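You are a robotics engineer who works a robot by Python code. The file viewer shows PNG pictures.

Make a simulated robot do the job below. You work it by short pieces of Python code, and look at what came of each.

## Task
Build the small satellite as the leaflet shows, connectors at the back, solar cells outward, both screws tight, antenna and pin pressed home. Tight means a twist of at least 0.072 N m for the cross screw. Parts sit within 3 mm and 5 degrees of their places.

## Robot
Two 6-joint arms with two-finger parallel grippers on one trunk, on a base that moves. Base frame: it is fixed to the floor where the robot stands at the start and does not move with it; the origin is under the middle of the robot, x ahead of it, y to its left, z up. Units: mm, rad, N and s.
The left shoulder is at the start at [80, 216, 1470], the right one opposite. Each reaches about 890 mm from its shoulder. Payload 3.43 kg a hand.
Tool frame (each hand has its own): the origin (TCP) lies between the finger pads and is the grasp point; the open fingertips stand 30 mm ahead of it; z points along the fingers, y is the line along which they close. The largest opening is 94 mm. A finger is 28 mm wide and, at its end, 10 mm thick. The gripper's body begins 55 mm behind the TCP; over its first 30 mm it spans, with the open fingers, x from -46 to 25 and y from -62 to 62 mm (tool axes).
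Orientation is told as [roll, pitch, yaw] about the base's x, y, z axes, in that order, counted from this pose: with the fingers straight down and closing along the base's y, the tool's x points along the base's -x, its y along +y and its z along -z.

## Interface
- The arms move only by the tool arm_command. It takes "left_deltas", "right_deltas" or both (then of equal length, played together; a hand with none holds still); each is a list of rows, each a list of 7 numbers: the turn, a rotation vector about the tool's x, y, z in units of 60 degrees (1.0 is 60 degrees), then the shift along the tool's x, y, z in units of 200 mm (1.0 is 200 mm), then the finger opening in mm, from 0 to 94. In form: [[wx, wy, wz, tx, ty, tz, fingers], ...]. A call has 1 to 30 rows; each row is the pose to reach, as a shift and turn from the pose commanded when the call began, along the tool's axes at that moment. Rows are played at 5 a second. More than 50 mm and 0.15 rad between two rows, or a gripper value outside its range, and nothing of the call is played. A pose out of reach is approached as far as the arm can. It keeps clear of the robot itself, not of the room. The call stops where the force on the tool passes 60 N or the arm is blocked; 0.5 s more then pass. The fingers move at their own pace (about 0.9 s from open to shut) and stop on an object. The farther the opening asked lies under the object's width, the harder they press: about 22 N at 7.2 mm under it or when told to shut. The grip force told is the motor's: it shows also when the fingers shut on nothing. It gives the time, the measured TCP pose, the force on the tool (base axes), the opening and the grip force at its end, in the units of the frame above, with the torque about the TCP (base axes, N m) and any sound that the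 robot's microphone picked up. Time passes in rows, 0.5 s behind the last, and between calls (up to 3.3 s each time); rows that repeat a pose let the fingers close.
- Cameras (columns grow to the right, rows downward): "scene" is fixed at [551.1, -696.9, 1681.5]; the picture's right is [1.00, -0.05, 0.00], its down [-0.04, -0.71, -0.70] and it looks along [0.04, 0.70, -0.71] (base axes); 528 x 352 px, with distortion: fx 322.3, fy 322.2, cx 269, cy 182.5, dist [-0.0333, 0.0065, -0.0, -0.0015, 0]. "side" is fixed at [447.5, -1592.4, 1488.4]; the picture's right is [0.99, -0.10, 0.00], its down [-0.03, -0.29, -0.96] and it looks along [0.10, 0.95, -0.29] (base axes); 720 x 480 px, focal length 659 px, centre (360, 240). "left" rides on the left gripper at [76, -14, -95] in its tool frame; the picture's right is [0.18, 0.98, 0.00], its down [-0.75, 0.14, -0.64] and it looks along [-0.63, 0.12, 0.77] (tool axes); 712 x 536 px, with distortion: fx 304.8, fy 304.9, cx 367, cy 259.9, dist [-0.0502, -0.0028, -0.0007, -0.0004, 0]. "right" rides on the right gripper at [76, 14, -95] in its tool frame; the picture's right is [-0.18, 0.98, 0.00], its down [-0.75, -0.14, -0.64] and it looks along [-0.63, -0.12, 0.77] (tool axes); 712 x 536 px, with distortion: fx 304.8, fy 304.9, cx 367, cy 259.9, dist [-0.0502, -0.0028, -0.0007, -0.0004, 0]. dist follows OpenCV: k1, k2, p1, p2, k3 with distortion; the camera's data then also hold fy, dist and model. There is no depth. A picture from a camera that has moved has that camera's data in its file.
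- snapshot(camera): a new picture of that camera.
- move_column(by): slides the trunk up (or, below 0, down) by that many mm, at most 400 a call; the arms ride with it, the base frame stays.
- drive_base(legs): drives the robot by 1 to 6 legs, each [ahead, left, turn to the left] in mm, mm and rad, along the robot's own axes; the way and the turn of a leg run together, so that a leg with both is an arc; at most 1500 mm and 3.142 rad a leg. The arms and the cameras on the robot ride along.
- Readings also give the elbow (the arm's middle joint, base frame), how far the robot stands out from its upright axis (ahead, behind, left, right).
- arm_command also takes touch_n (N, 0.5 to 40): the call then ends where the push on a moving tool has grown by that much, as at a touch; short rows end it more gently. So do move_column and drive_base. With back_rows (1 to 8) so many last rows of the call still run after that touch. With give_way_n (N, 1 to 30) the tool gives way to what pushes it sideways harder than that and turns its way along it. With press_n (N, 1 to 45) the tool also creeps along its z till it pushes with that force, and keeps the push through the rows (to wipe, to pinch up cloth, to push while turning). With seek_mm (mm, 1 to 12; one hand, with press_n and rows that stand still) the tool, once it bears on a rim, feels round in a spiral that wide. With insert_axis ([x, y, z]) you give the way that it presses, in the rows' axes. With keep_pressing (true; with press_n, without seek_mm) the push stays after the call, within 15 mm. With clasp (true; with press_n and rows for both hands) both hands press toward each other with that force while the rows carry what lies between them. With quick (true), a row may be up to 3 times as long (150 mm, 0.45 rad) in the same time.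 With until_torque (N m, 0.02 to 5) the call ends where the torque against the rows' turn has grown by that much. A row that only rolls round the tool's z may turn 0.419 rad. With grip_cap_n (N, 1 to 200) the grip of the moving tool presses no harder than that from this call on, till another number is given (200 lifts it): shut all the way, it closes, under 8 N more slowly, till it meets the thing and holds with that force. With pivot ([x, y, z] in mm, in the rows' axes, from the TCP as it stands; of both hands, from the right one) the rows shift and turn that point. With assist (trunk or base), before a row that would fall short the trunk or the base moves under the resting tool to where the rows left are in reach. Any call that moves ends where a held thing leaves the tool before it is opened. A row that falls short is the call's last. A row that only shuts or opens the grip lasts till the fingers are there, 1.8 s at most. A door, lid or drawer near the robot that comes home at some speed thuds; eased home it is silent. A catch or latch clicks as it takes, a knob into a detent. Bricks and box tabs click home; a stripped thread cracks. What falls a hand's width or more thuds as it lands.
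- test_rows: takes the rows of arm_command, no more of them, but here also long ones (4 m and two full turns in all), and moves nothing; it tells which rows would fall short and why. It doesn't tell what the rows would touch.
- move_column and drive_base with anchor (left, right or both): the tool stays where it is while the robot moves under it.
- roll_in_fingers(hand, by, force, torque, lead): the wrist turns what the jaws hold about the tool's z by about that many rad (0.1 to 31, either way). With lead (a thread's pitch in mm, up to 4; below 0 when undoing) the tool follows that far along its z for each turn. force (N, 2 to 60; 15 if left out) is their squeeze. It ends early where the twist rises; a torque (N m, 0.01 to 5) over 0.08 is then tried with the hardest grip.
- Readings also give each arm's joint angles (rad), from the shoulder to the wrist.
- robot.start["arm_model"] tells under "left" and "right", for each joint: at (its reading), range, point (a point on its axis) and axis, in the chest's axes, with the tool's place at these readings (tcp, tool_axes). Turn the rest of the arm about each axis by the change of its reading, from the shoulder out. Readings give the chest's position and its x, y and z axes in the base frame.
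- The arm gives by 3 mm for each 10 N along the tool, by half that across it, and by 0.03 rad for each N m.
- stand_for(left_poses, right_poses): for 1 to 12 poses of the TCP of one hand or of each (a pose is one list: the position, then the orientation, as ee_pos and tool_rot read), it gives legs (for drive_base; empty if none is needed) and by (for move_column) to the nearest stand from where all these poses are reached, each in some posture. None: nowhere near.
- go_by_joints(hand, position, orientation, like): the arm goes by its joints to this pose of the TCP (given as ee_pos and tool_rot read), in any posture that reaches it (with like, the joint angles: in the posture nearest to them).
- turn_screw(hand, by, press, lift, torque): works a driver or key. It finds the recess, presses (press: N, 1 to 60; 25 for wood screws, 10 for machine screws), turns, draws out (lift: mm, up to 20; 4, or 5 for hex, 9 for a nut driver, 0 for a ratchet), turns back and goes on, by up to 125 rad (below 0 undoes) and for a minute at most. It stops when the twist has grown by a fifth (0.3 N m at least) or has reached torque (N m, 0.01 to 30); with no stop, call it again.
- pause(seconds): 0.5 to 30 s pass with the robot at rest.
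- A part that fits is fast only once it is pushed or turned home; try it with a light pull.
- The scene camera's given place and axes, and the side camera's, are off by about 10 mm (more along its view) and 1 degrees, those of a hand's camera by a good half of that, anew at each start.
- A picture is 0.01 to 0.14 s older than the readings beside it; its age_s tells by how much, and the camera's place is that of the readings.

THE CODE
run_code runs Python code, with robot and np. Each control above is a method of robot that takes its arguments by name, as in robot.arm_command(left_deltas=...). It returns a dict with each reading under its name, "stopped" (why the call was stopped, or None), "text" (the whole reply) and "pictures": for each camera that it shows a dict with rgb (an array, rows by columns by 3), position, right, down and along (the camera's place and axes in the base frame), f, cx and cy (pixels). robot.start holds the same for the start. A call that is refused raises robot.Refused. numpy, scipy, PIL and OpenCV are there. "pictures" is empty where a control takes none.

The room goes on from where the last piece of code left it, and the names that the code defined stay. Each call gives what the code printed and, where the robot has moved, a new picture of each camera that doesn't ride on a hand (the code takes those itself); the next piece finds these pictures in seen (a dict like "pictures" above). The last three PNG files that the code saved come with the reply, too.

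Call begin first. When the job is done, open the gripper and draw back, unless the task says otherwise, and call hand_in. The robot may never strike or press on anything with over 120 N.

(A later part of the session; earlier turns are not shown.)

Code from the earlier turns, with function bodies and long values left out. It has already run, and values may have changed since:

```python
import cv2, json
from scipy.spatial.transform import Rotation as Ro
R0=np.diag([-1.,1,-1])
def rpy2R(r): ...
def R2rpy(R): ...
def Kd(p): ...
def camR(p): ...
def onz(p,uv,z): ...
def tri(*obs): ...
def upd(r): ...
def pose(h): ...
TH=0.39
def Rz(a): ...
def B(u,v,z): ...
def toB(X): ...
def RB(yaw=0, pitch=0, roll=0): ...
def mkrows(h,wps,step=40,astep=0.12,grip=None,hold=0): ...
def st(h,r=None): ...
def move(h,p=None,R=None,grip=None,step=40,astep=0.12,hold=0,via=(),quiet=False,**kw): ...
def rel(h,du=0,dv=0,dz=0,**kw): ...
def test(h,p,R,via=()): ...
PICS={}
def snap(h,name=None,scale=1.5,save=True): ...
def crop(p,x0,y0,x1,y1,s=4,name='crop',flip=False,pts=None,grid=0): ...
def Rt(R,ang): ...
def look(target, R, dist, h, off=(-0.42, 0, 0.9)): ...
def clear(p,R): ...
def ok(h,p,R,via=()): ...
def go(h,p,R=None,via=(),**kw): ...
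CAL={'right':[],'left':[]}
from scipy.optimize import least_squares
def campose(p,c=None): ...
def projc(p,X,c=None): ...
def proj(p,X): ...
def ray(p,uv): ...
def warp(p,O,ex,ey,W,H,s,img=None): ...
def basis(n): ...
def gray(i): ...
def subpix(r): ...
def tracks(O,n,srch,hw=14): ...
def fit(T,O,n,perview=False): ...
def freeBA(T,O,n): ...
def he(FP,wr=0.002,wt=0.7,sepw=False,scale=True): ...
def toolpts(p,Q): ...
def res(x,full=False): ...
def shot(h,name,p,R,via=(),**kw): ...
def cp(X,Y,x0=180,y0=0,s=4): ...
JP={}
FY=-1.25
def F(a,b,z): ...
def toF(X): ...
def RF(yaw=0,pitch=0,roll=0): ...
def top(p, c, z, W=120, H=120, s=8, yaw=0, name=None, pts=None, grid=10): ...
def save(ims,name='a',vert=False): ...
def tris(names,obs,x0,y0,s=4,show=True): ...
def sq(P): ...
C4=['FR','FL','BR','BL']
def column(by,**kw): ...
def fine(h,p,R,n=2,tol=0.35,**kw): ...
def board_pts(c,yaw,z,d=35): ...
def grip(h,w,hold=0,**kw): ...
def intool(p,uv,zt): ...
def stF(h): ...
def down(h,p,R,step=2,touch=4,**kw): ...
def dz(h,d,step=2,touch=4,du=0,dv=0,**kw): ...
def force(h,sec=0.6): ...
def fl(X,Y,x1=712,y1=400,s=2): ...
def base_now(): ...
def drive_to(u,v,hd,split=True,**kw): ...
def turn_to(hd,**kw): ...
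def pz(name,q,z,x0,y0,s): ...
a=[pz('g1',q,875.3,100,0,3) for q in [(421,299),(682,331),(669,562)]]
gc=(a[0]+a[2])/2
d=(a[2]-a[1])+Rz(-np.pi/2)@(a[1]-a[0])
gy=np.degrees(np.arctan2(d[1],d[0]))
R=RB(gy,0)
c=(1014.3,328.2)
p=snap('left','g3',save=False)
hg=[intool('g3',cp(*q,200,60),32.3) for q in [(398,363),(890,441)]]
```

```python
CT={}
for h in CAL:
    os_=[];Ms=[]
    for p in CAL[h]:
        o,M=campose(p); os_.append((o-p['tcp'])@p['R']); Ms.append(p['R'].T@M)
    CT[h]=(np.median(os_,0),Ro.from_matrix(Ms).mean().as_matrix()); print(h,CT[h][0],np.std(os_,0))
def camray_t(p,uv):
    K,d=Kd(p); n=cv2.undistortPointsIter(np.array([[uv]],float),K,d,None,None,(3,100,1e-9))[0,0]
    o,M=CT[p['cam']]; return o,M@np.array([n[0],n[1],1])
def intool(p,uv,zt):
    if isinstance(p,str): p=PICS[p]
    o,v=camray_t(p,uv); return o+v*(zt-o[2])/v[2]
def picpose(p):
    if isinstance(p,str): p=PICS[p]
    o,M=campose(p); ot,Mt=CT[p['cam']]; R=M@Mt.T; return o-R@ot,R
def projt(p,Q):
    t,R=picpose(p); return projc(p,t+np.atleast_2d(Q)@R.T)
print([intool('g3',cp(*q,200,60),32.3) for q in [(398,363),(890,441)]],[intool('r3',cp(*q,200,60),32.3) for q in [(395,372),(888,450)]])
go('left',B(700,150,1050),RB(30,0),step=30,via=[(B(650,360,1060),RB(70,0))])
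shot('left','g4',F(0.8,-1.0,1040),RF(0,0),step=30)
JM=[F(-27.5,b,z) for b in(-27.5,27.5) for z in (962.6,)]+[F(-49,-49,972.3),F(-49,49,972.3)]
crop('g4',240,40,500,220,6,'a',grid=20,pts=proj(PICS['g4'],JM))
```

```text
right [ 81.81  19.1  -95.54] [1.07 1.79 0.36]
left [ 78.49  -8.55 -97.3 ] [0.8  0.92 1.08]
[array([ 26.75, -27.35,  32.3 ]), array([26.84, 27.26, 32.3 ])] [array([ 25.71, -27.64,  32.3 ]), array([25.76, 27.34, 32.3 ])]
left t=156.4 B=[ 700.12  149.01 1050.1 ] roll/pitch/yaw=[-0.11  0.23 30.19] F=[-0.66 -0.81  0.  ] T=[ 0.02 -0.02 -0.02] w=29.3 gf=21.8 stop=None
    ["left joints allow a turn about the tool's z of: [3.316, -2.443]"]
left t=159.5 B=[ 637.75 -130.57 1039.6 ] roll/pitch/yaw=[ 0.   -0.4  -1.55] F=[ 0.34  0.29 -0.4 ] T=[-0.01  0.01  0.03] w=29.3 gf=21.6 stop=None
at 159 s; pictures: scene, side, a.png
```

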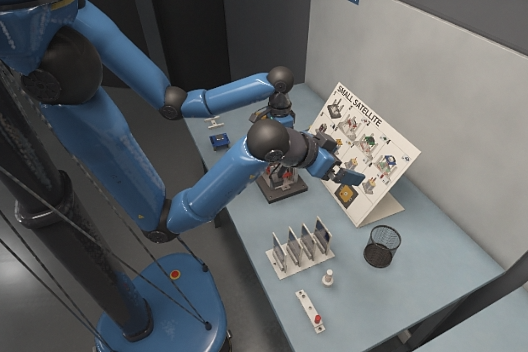

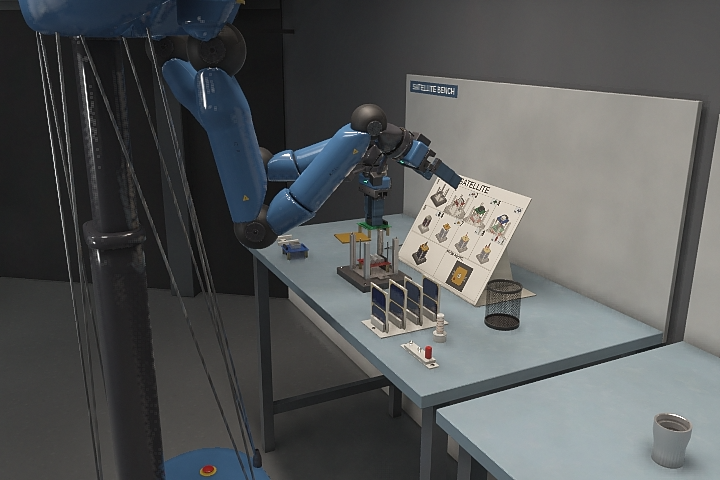

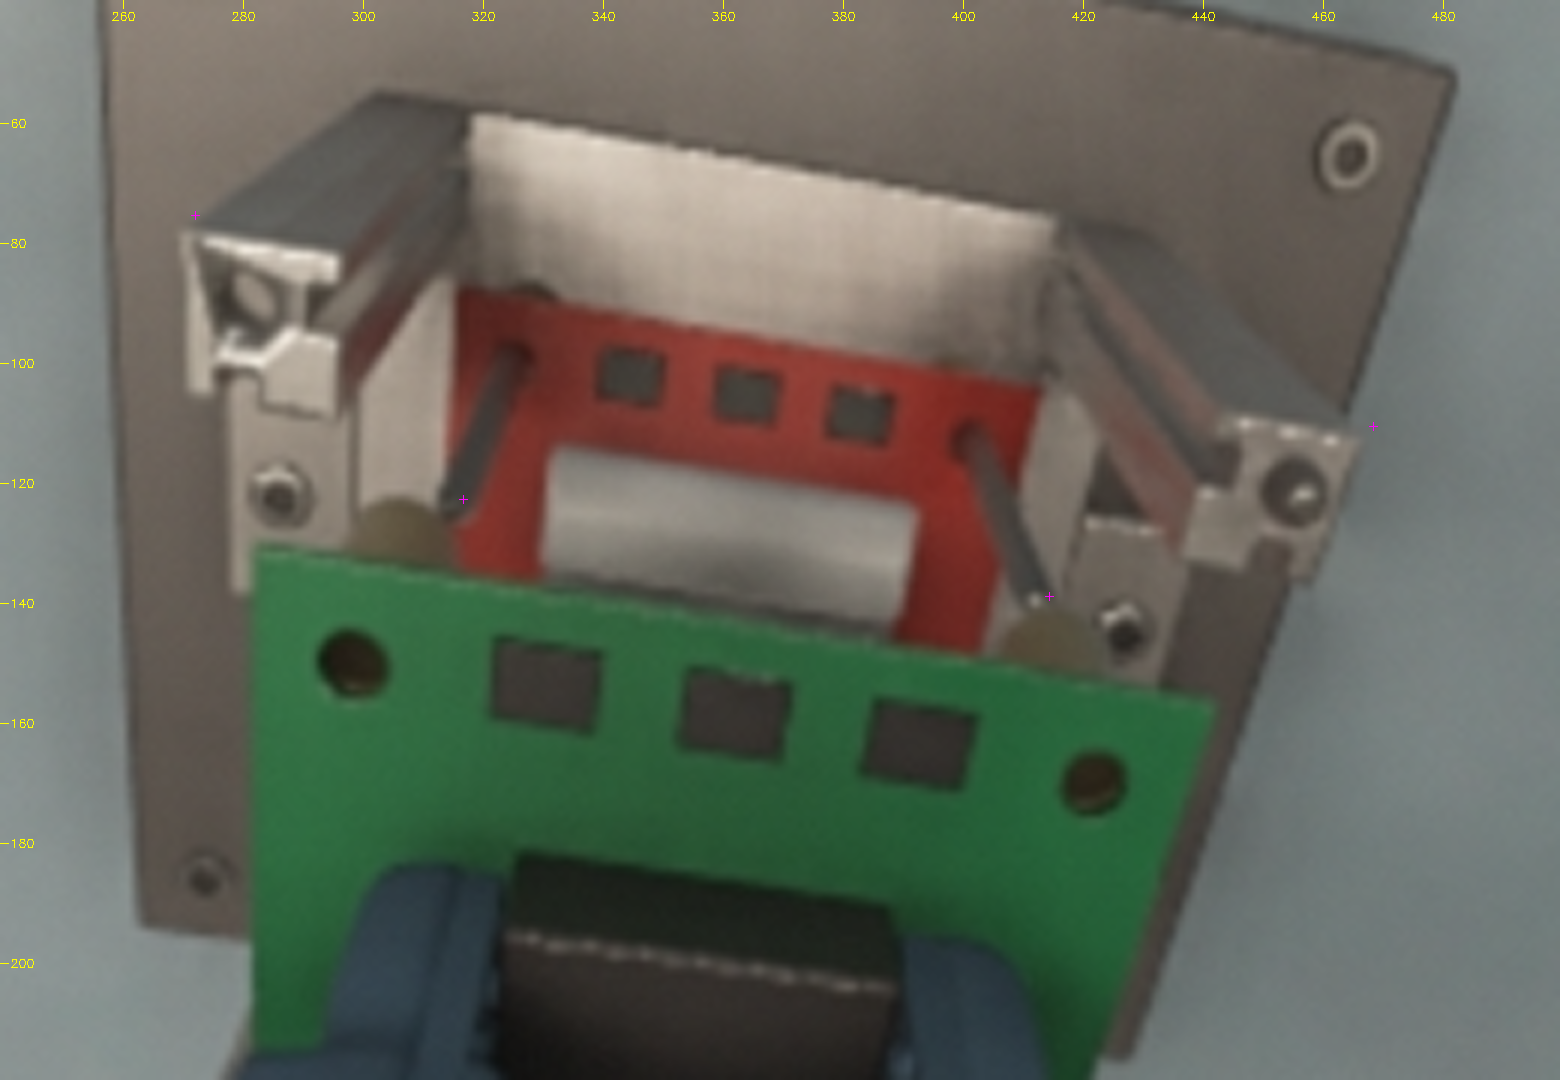

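```python
for h in CAL:
    os_=[(campose(p)[0]-p['tcp'])@p['R'] for p in CAL[h]]; CT[h]=(np.mean(os_,0),CT[h][1]); print(CT[h][0])
FM={k:toF(B(*v)) for k,v in JP.items()}
for c,(a,b) in zip(C4,[(-1,-1),(-1,1),(1,-1),(1,1)]):
    FM['tip'+c]=np.array([27.5*a,27.5*b,962.6]); FM['o'+c]=np.array([49.1*a,49.1*b,972.5]); FM['s'+c]=np.array([62.3*a,72*b,871.])
FM['tabR']=np.array([0.3,-59.3,875.8]); FM['tabL']=np.array([0.3,59.3,875.8])
def camproj_t(p,Q):
    o,M=CT[p['cam']]; K,d=Kd(p); Xc=(np.atleast_2d(Q)-o)@M
    return cv2.projectPoints(Xc,np.zeros(3),np.zeros(3),K,d)[0][:,0]
def loc(name,obs,x0,y0,s,spx=0.5):
    p=PICS[name]; t1,R1=picpose(p); t0=(t1+p['tcp'])/2; R0_=Ro.from_matrix([R1,p['R']]).mean().as_matrix()
    X=np.array([F(*(FM[k] if isinstance(k,str) else k)) for k in obs]); uv=np.array([cp(*q,x0,y0,s) for q in obs.values()])
    def f(x):
        R=Ro.from_rotvec(x[:3]).as_matrix()@R0_; t=t0+x[3:]
        return np.r_[((camproj_t(p,(X-t)@R)-uv)/spx).ravel(),x[:3]/0.0025,x[3:]/1.2]
    sol=least_squares(f,np.zeros(6),x_scale=[.002]*3+[1]*3); x=sol.x
    R=Ro.from_rotvec(x[:3]).as_matrix()@R0_; t=t0+x[3:]
    e=Ro.from_matrix(Rz(-TH-np.radians(FY))@R@R0.T).as_euler('xyz',degrees=True)
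    print('loc',toF(t),'rpy',e*[1,-1,1],'reading',toF(p['tcp']),toF(t1),'res px',np.abs(sol.fun[:-6]*spx).max().round(2))
    p['loc']=(t,R); return t,R
def nudge(h,cur,tgt,step=10,touch=0,hold=1,show=True,**kw):
    # move by the difference between a target pose and a picture-derived present pose
    p,R=pose(h); t,Rc=cur; t2,R2=tgt
    r=move(h,p+R@(Rc.T@(t2-t)),R@(Rc.T@R2),step=step,hold=hold,quiet=True,**({'touch_n':touch} if touch else {}),**kw)
    if show: stF(h)
    return r
t,R=loc('g4',{'oFR':(181,231),'oFL':(1358,437),'tipFL':(1037,601),'tabR':(280,496),'tabL':(1122,633),'sFL':(1348,155),'sBR':(205,879),'pFL':(1304,497)},240,40,6)
hg=[intool('g3',cp(*q,200,60),32.3) for q in [(398,363),(890,441)]]; print(hg)
```

```text
[ 82.06  18.42 -95.62]
[ 78.7  -8.5 -97.4]
loc [  -1.93   -1.95 1039.55] rpy [ 0.04 -0.37 -0.37] reading [  -0.23   -1.07 1039.6 ] [  -0.91   -2.82 1039.39] res px 0.71
[array([ 26.92, -27.32,  32.3 ]), array([27.  , 27.34, 32.3 ])]
at 159 s; pictures: none, as the robot has not moved
```

```python
nudge('left',(t,R),(F(-0.8,0,1028),RF(0,0)),step=6)
p=snap('left','g5',save=False); crop('g5',240,40,500,220,6,'a',grid=20)
r=dz('left',-26,step=1.5,touch=4)
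p=snap('left','g6',save=False); crop('g6',220,60,520,260,5,'b',grid=20)
```

```text
frame: [  -0.07    1.55 1027.8 ] rpy=[-0.11  0.11  0.22] F=[-0.46  0.19 -0.4 ] T=[ 0.03 -0.01  0.  ] w=29.3 
   frame: [  -0.06    1.86 1002.6 ] rpy=[-0.11  0.11  0.16] F=[-1.24  0.4  -0.4 ] T=[-0.04  0.02 -0.05] w=29.3
at 164 s; pictures: scene, side, a.png, b.png
```

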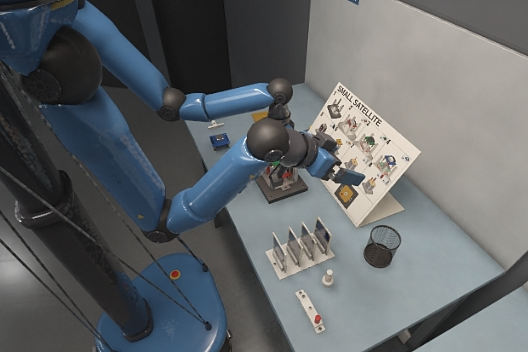

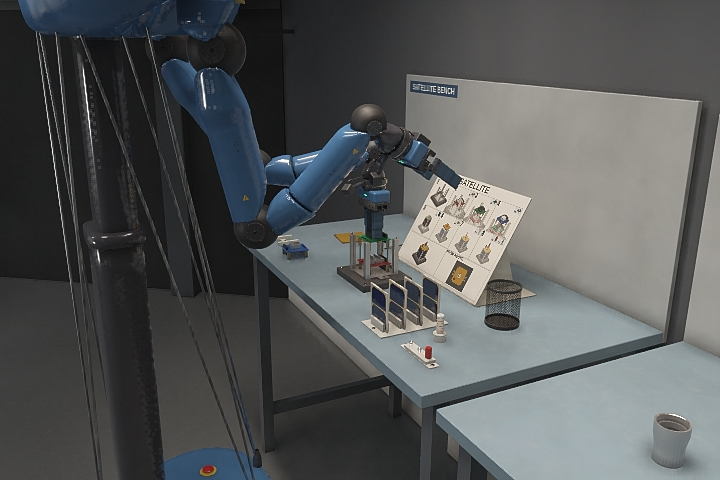

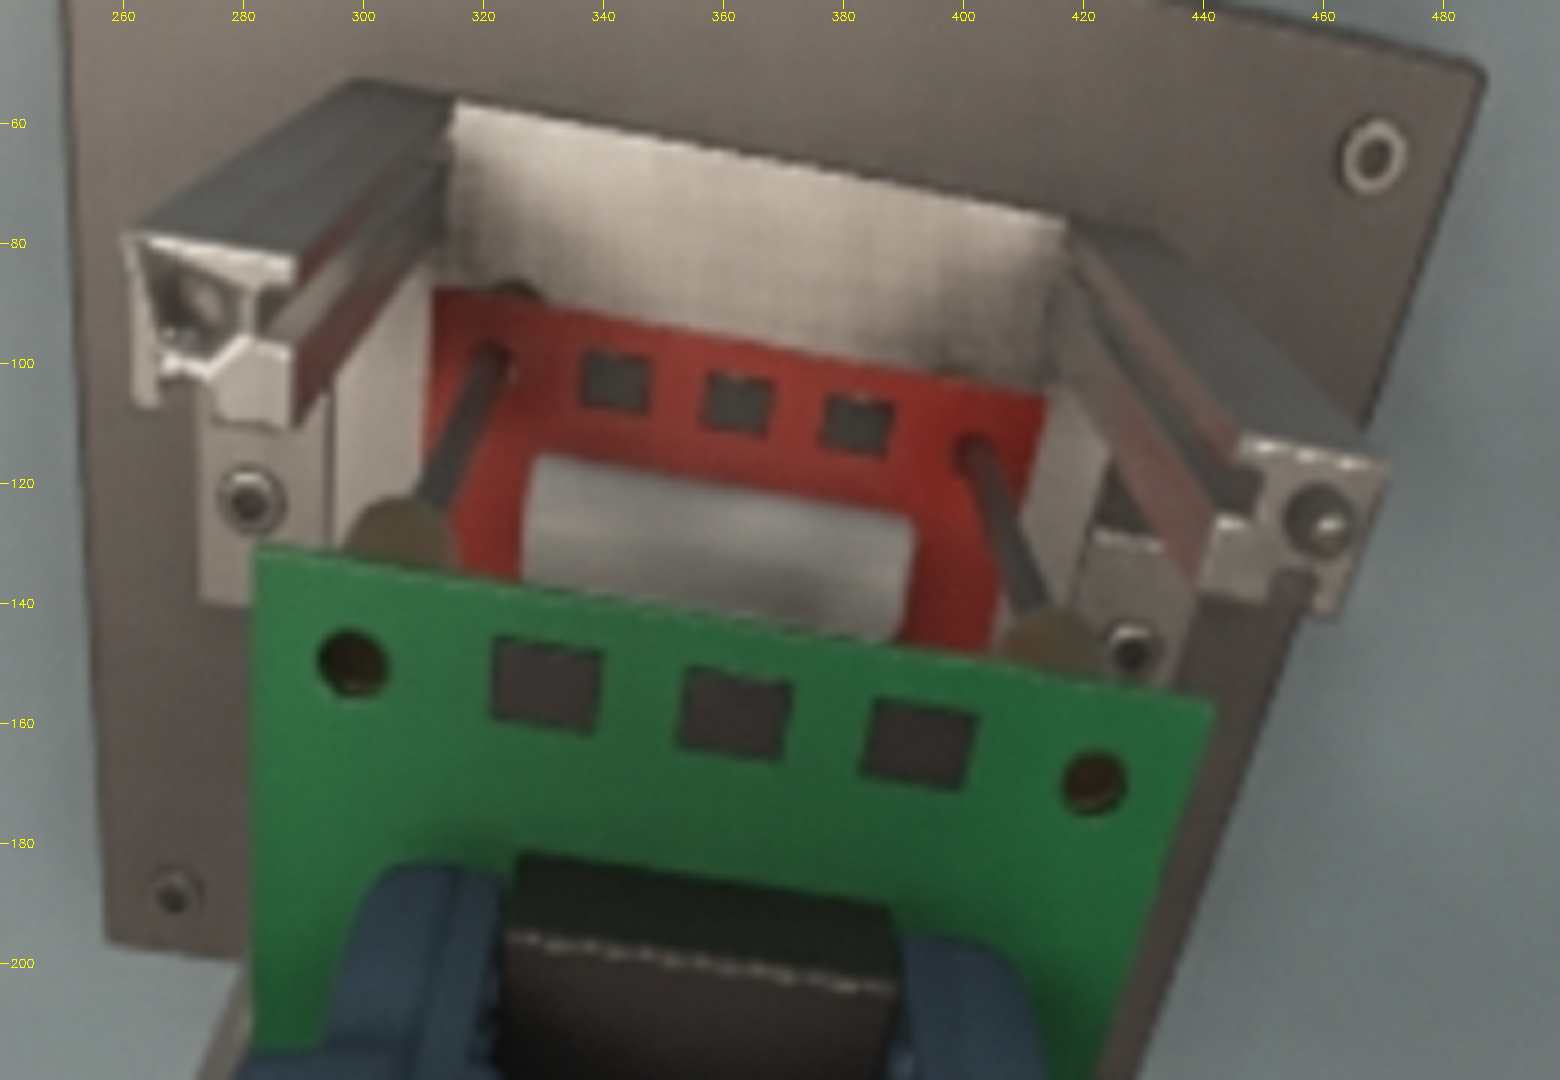

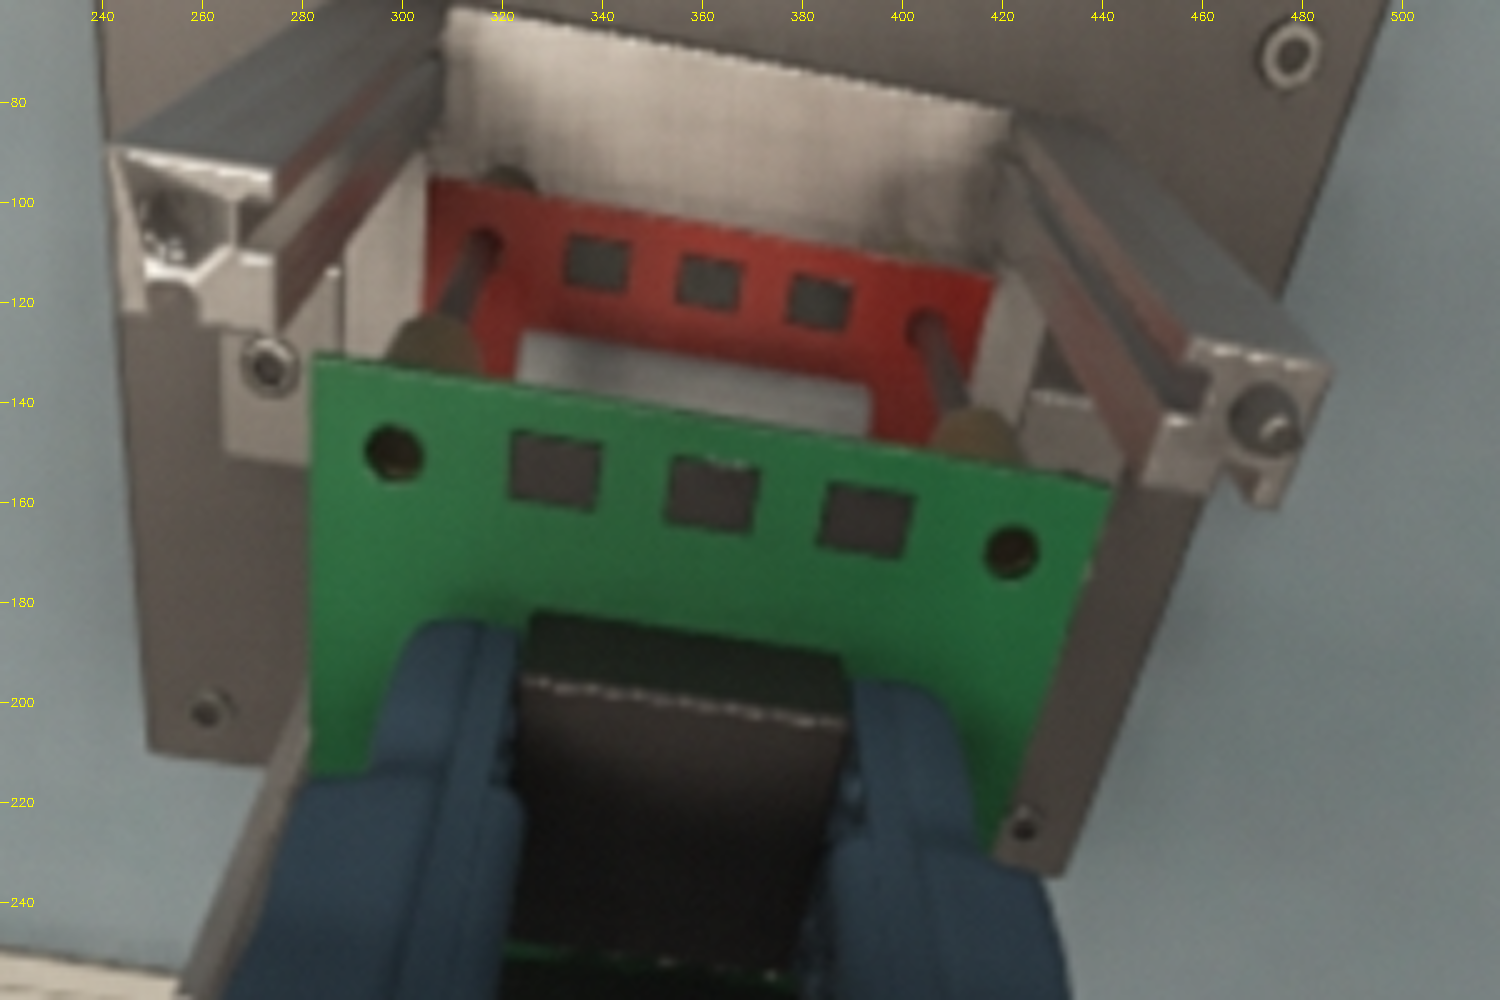

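```python
r=dz('left',-32,step=4,touch=5)
if not r['stopped']: r=dz('left',-22,step=1.5,touch=5)
for i in range(3):
    dz('left',-1.4,step=0.7,touch=0)
f=force('left')
p=snap('left','g7',save=False); crop('g7',130,30,600,330,3,'a',grid=20)
```

```text
frame: [ -0.7    1.04 970.6 ] rpy=[-0.06  0.11  0.16] F=[ 0.83 -0.34 -1.3 ] T=[-0.02 -0.   -0.06] w=29.3 
left t=168.8 B=[ 636.99 -128.74  960.4 ] roll/pitch/yaw=[-0.06  0.11 -1.09] F=[-0.1  -1.04  0.5 ] T=[0.04 0.04 0.01] w=29.3 gf=22.1 stop=stopped in row 11 (left hand): the force on the tool changed by as much as was asked; the commanded pose now lies on the row's line, as far along as the tool got
   frame: [ -1.03   0.74 960.4 ] rpy=[-0.06  0.11  0.16] F=[-0.1  -1.04  0.5 ] T=[0.04 0.04 0.01] w=29.3 STOP
   frame: [ -1.53   0.82 960.4 ] rpy=[-0.06  0.11  0.16] F=[ 1.37 -0.89  2.8 ] T=[ 0.08  0.06 -0.07] w=29.3 
   frame: [ -1.44   0.79 960.3 ] rpy=[ 0.   -0.    0.16] F=[ 0.59 -0.67  5.6 ] T=[0.1  0.14 0.02] w=29.3 
   frame: [ -1.35   0.75 960.3 ] rpy=[ 0.   -0.    0.16] F=[1.36 0.95 9.8 ] T=[ 0.12  0.22 -0.04] w=29.3 
   frame: [ -1.35   0.75 960.3 ] rpy=[ 0.   -0.    0.16] F=[ 1.65 -0.46  8.7 ] T=[ 0.13  0.23 -0.03] w=29.3
at 171 s; pictures: scene, side, a.png
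```

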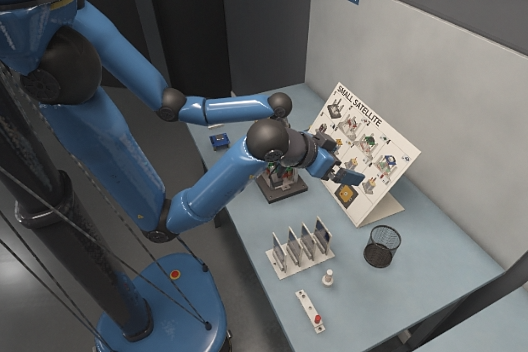

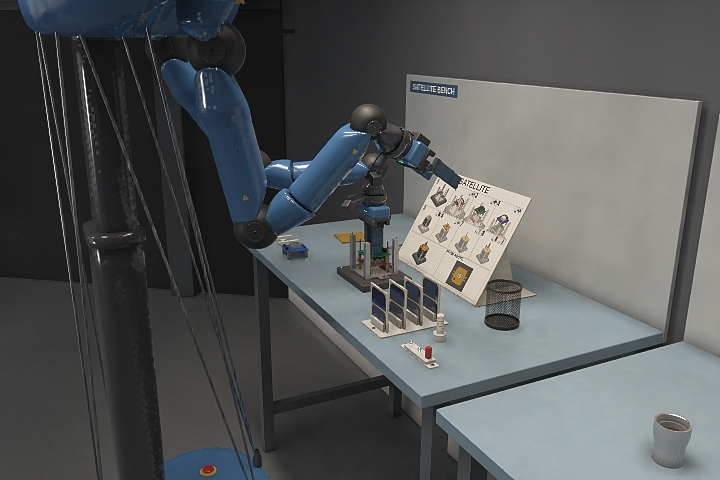

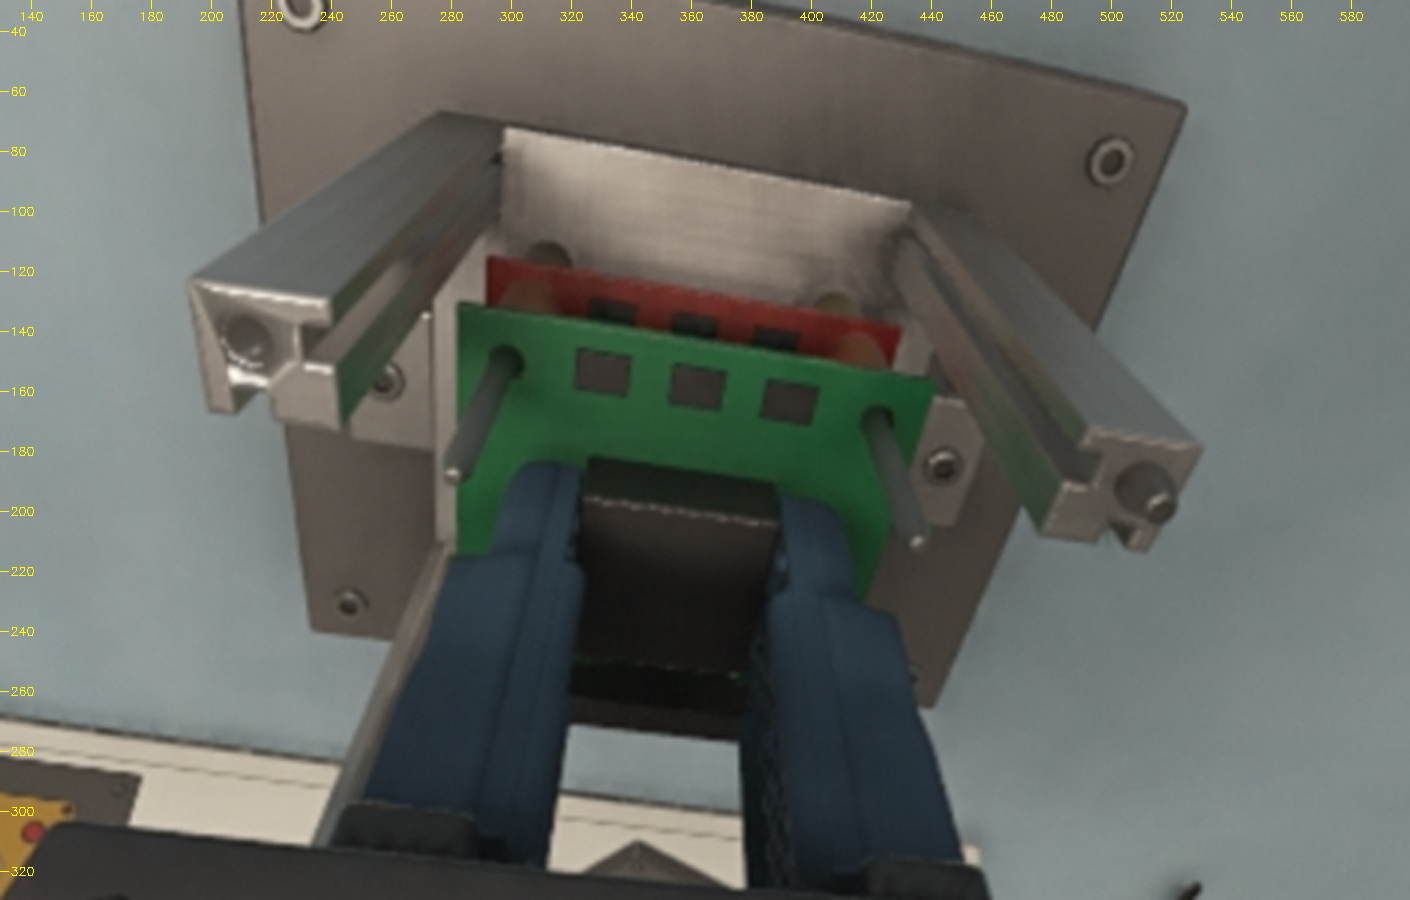

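```python
dz('left',3.5,step=1.8,touch=0)
grip('left',42)
dz('left',75,step=15,touch=0)
go('left',B(540,158,975),RB(0,0),via=[(B(650,20,1030),RB(0,0))],grip=60,hold=1)
p=snap('left','b0',save=False); crop('b0',200,20,520,290,4,'a',grid=20)
```

```text
frame: [ -1.44   0.79 960.3 ] rpy=[ 0.   -0.    0.16] F=[ 0.14 -0.71  3.3 ] T=[ 0.08  0.09 -0.02] w=29.3 
left t=172.6 B=[ 636.31 -128.03  960.6 ] roll/pitch/yaw=[ 0.    0.11 -1.09] F=[ 0.23 -0.75  1.  ] T=[ 0.02 -0.03  0.03] w=42.1 gf=0.1 stop=None
   frame: [  -1.48    0.69 1034.7 ] rpy=[-0.11  0.11  0.16] F=[-0.46  0.19 -0.9 ] T=[-0.02 -0.02 -0.07] w=42.1 
left t=176.5 B=[540.94 158.66 974.  ] roll/pitch/yaw=[ 0.29 -0.06 -0.06] F=[ 0.2 -0.3  0.4] T=[-0.01 -0.02  0.01] w=60.2 gf=0.0 stop=None
    ["left joints allow a turn about the tool's z of: [2.793, -3.142]"]
at 176 s; pictures: scene, side, a.png
```

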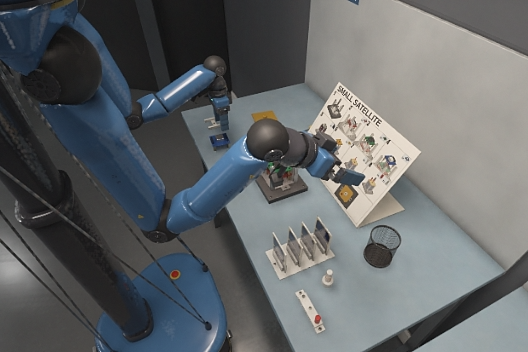

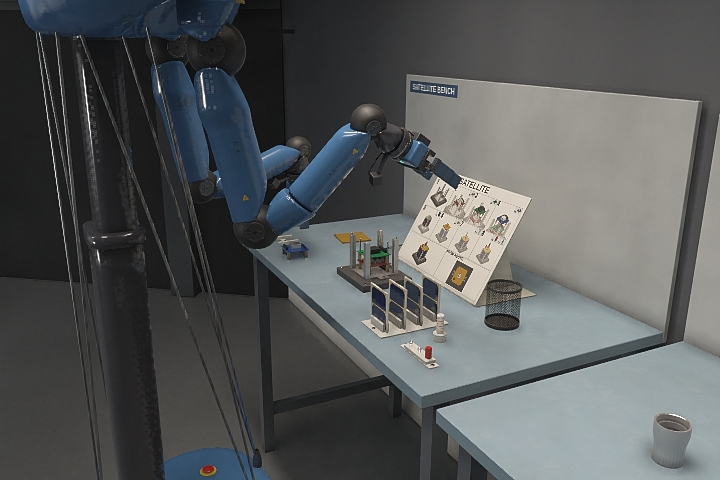

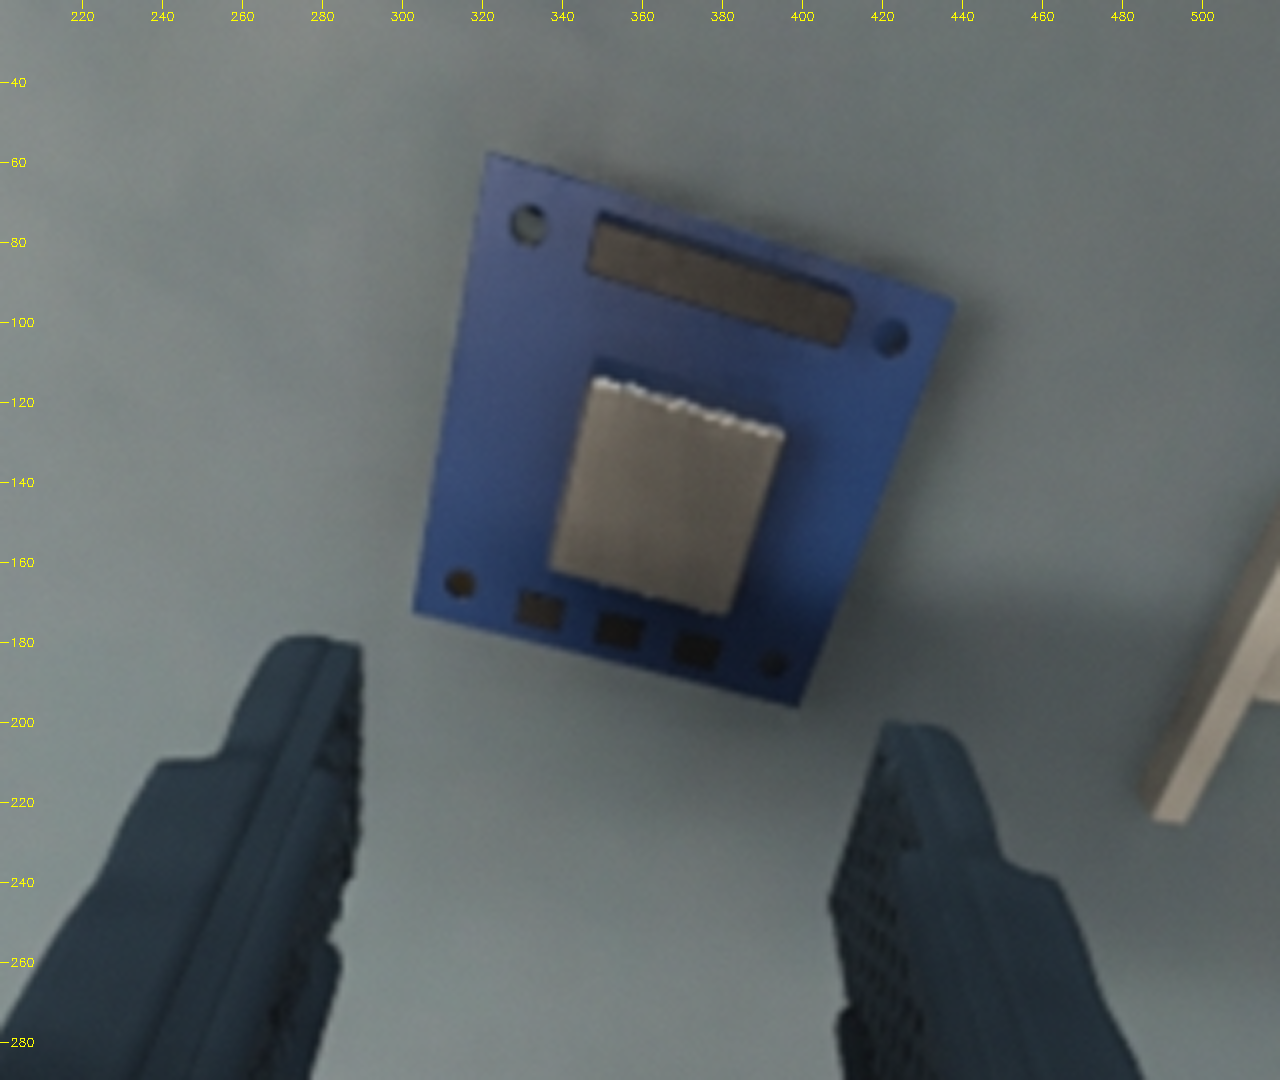

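```python
bc,by=sq([pz('b0',q,875.3,200,20,4) for q in [(528,225),(890,338),(460,584),(772,664)]])
by+=180
p0,_=pose('left')
go('left',B(bc[0],bc[1],965),RB(90,0),grip=42)
go('left',B(bc[0],bc[1],935),RB(by,0),hold=1)
p=snap('left','b1',save=False); crop(p,200,60,520,330,4,'a',pts=proj(p,board_pts(bc,by,875.3)))
```

```text
centre [523.11 162.94 875.3 ] size 55.24 55.08 yaw -6.26 -6.36
left t=179.6 B=[523.69 162.72 967.2 ] roll/pitch/yaw=[-0.06  0.06 90.01] F=[ 0.71  0.68 -0.6 ] T=[-0.01 -0.02 -0.01] w=42.4 gf=0.1 stop=None
    ["left joints allow a turn about the tool's z of: [4.363, -1.571]"]
left t=182.6 B=[522.72 162.47 933.5 ] roll/pitch/yaw=[  0.17  -0.   174.08] F=[0.  0.  0.1] T=[ 0.    0.   -0.03] w=42.4 gf=0.1 stop=None
    ["left joints allow a turn about the tool's z of: [5.76, 0.0]"]
at 183 s; pictures: scene, side, a.png
```

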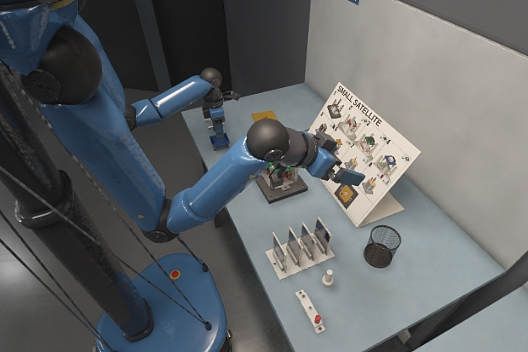

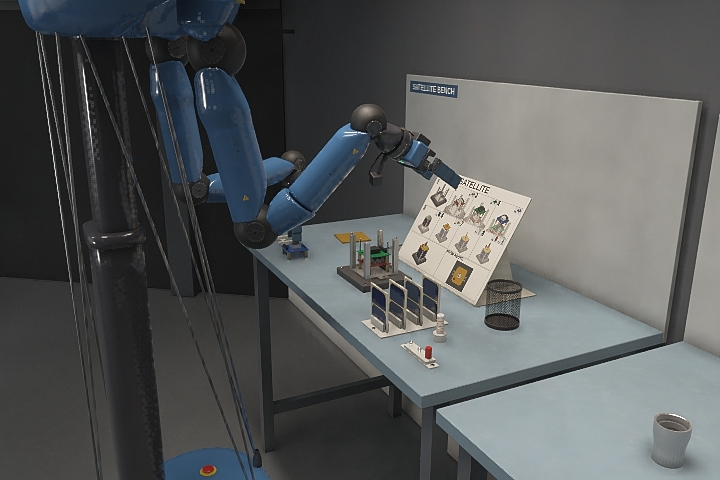

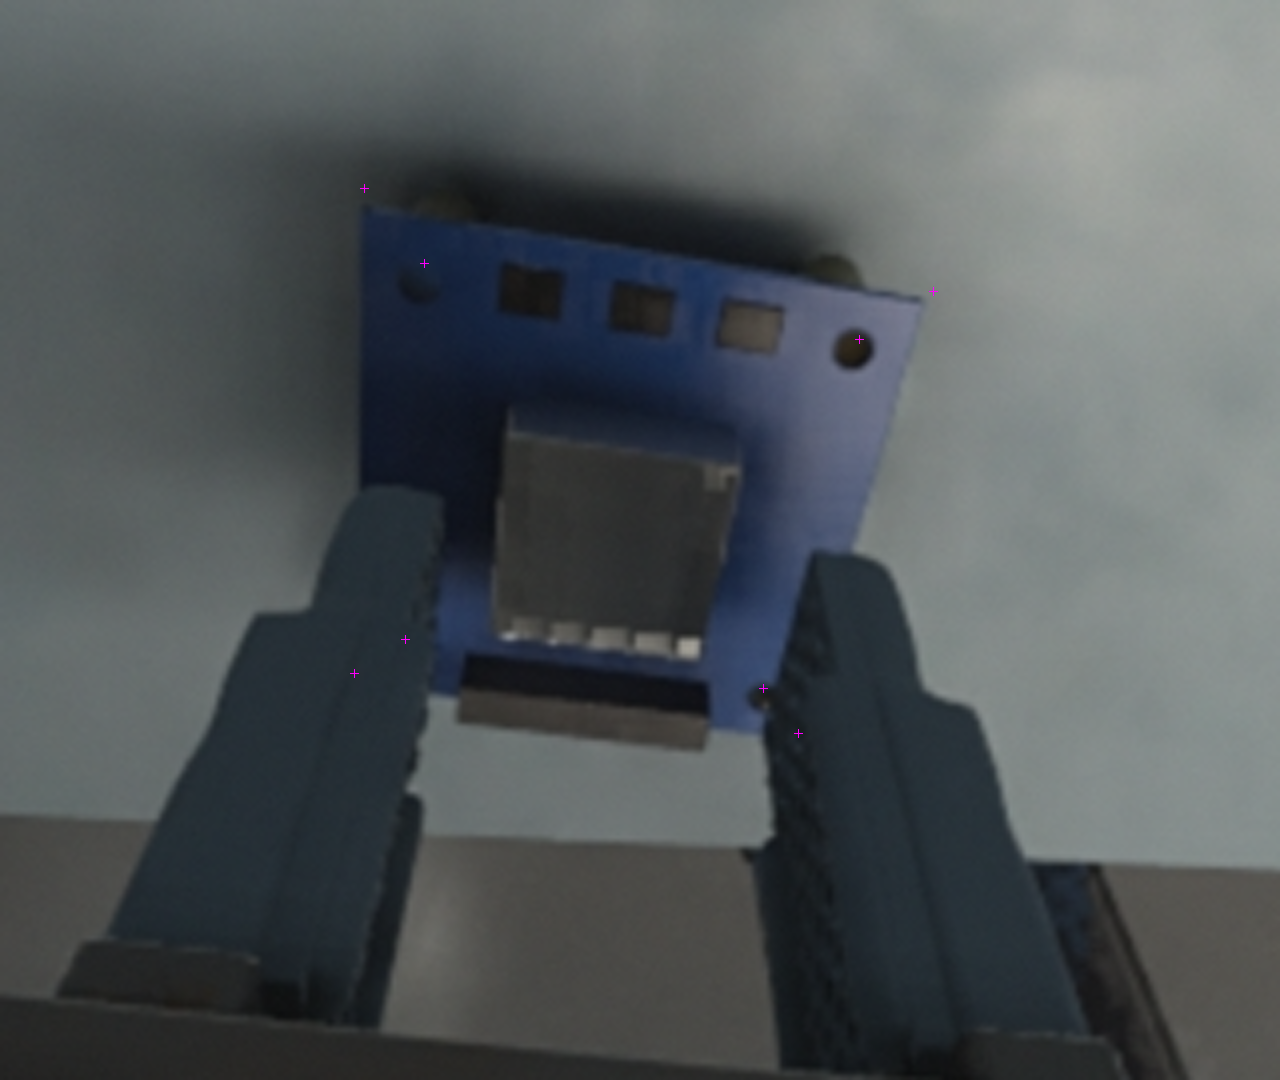

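```python
hs=[intool('b1',cp(*q,200,60),59.5) for q in [(420,282),(853,349)]]; print(hs)
ex_=(hs[0]+hs[1])/2-[27.5,0,0]; ang=np.arctan2(-(hs[1]-hs[0])[0],(hs[1]-hs[0])[1]); print(ex_,np.degrees(ang))
p,R=pose('left')
move('left',p+R@[ex_[0],ex_[1],20],R@Rz(ang),step=10,hold=1)
r=dz('left',-13,step=1.5,touch=3)
dz('left',2,touch=0)
grip('left',0,hold=2)
dz('left',50,step=12,touch=0)
p=snap('left','b2',save=False); crop(p,200,60,520,330,4,'a',grid=20)
go('left',B(600,160,985),RB(90,0),step=30)
go('left',B(670,80,1045),RB(10,0),step=30)
shot('left','b3',F(0,0,1040),RF(0,0),step=30)
crop('b3',240,40,500,220,6,'b',grid=20)
```

```text
[array([ 26.83, -28.92,  59.5 ]), array([27.51, 26.59, 59.5 ])]
[-0.33 -1.16 59.5 ] -0.7011623225964794
left t=183.4 B=[522.48 165.05 913.2 ] roll/pitch/yaw=[  0.23   0.11 174.36] F=[0.01 0.54 1.  ] T=[ 0.02  0.02 -0.01] w=42.4 gf=0.1 stop=None
    ["left joints allow a turn about the tool's z of: [5.76, 0.0]"]
left t=185.4 B=[521.96 164.83 905.8 ] roll/pitch/yaw=[  0.11  -0.   174.36] F=[-0.51 -0.44  1.1 ] T=[-0.01  0.01  0.02] w=42.4 gf=0.0 stop=stopped in row 8 (left hand): the force on the tool changed by as much as was asked; the commanded pose now lies on the row's line, as far along as the tool got
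   frame: [-122.43  291.73  905.8 ] rpy=[  0.11  -0.   175.61] F=[-0.51 -0.44  1.1 ] T=[-0.01  0.01  0.02] w=42.4 STOP
   frame: [-120.35  290.18  908.5 ] rpy=[  0.11  -0.   175.61] F=[-0.07  0.35  0.4 ] T=[ 0.01  0.02 -0.06] w=42.4 
left t=187.3 B=[524.45 163.27 908.7 ] roll/pitch/yaw=[  0.11  -0.   174.36] F=[ 0.09 -0.04  1.5 ] T=[ 0.01 -0.02 -0.01] w=29.2 gf=22.1 stop=None
   frame: [-122.83  292.1   956.3 ] rpy=[  0.11   0.11 175.61] F=[-0.8 -0.1 -0.5] T=[ 0.    0.01 -0.01] w=29.2 
left t=192.8 B=[600.15 160.15 985.5 ] roll/pitch/yaw=[-0.23 -0.34 90.13] F=[ 0.01 -0.76 -1.1 ] T=[ 0.01  0.01 -0.03] w=29.2 gf=21.9 stop=None
    ["left joints allow a turn about the tool's z of: [4.363, -1.571]"]
left t=195.6 B=[ 670.51   78.8  1045.7 ] roll/pitch/yaw=[ 0.06  0.06 10.08] F=[-0.58 -0.09 -0.7 ] T=[-0.04 -0.03  0.04] w=29.2 gf=21.6 stop=None
    ["left joints allow a turn about the tool's z of: [3.142, -2.793]"]
left t=198.4 B=[ 635.96 -130.7  1038.3 ] roll/pitch/yaw=[ 0.29 -0.34 -1.32] F=[ 0.52  0.22 -0.2 ] T=[0.01 0.01 0.06] w=29.2 gf=21.8 stop=None
at 198 s; pictures: scene, side, a.png, b.png
```

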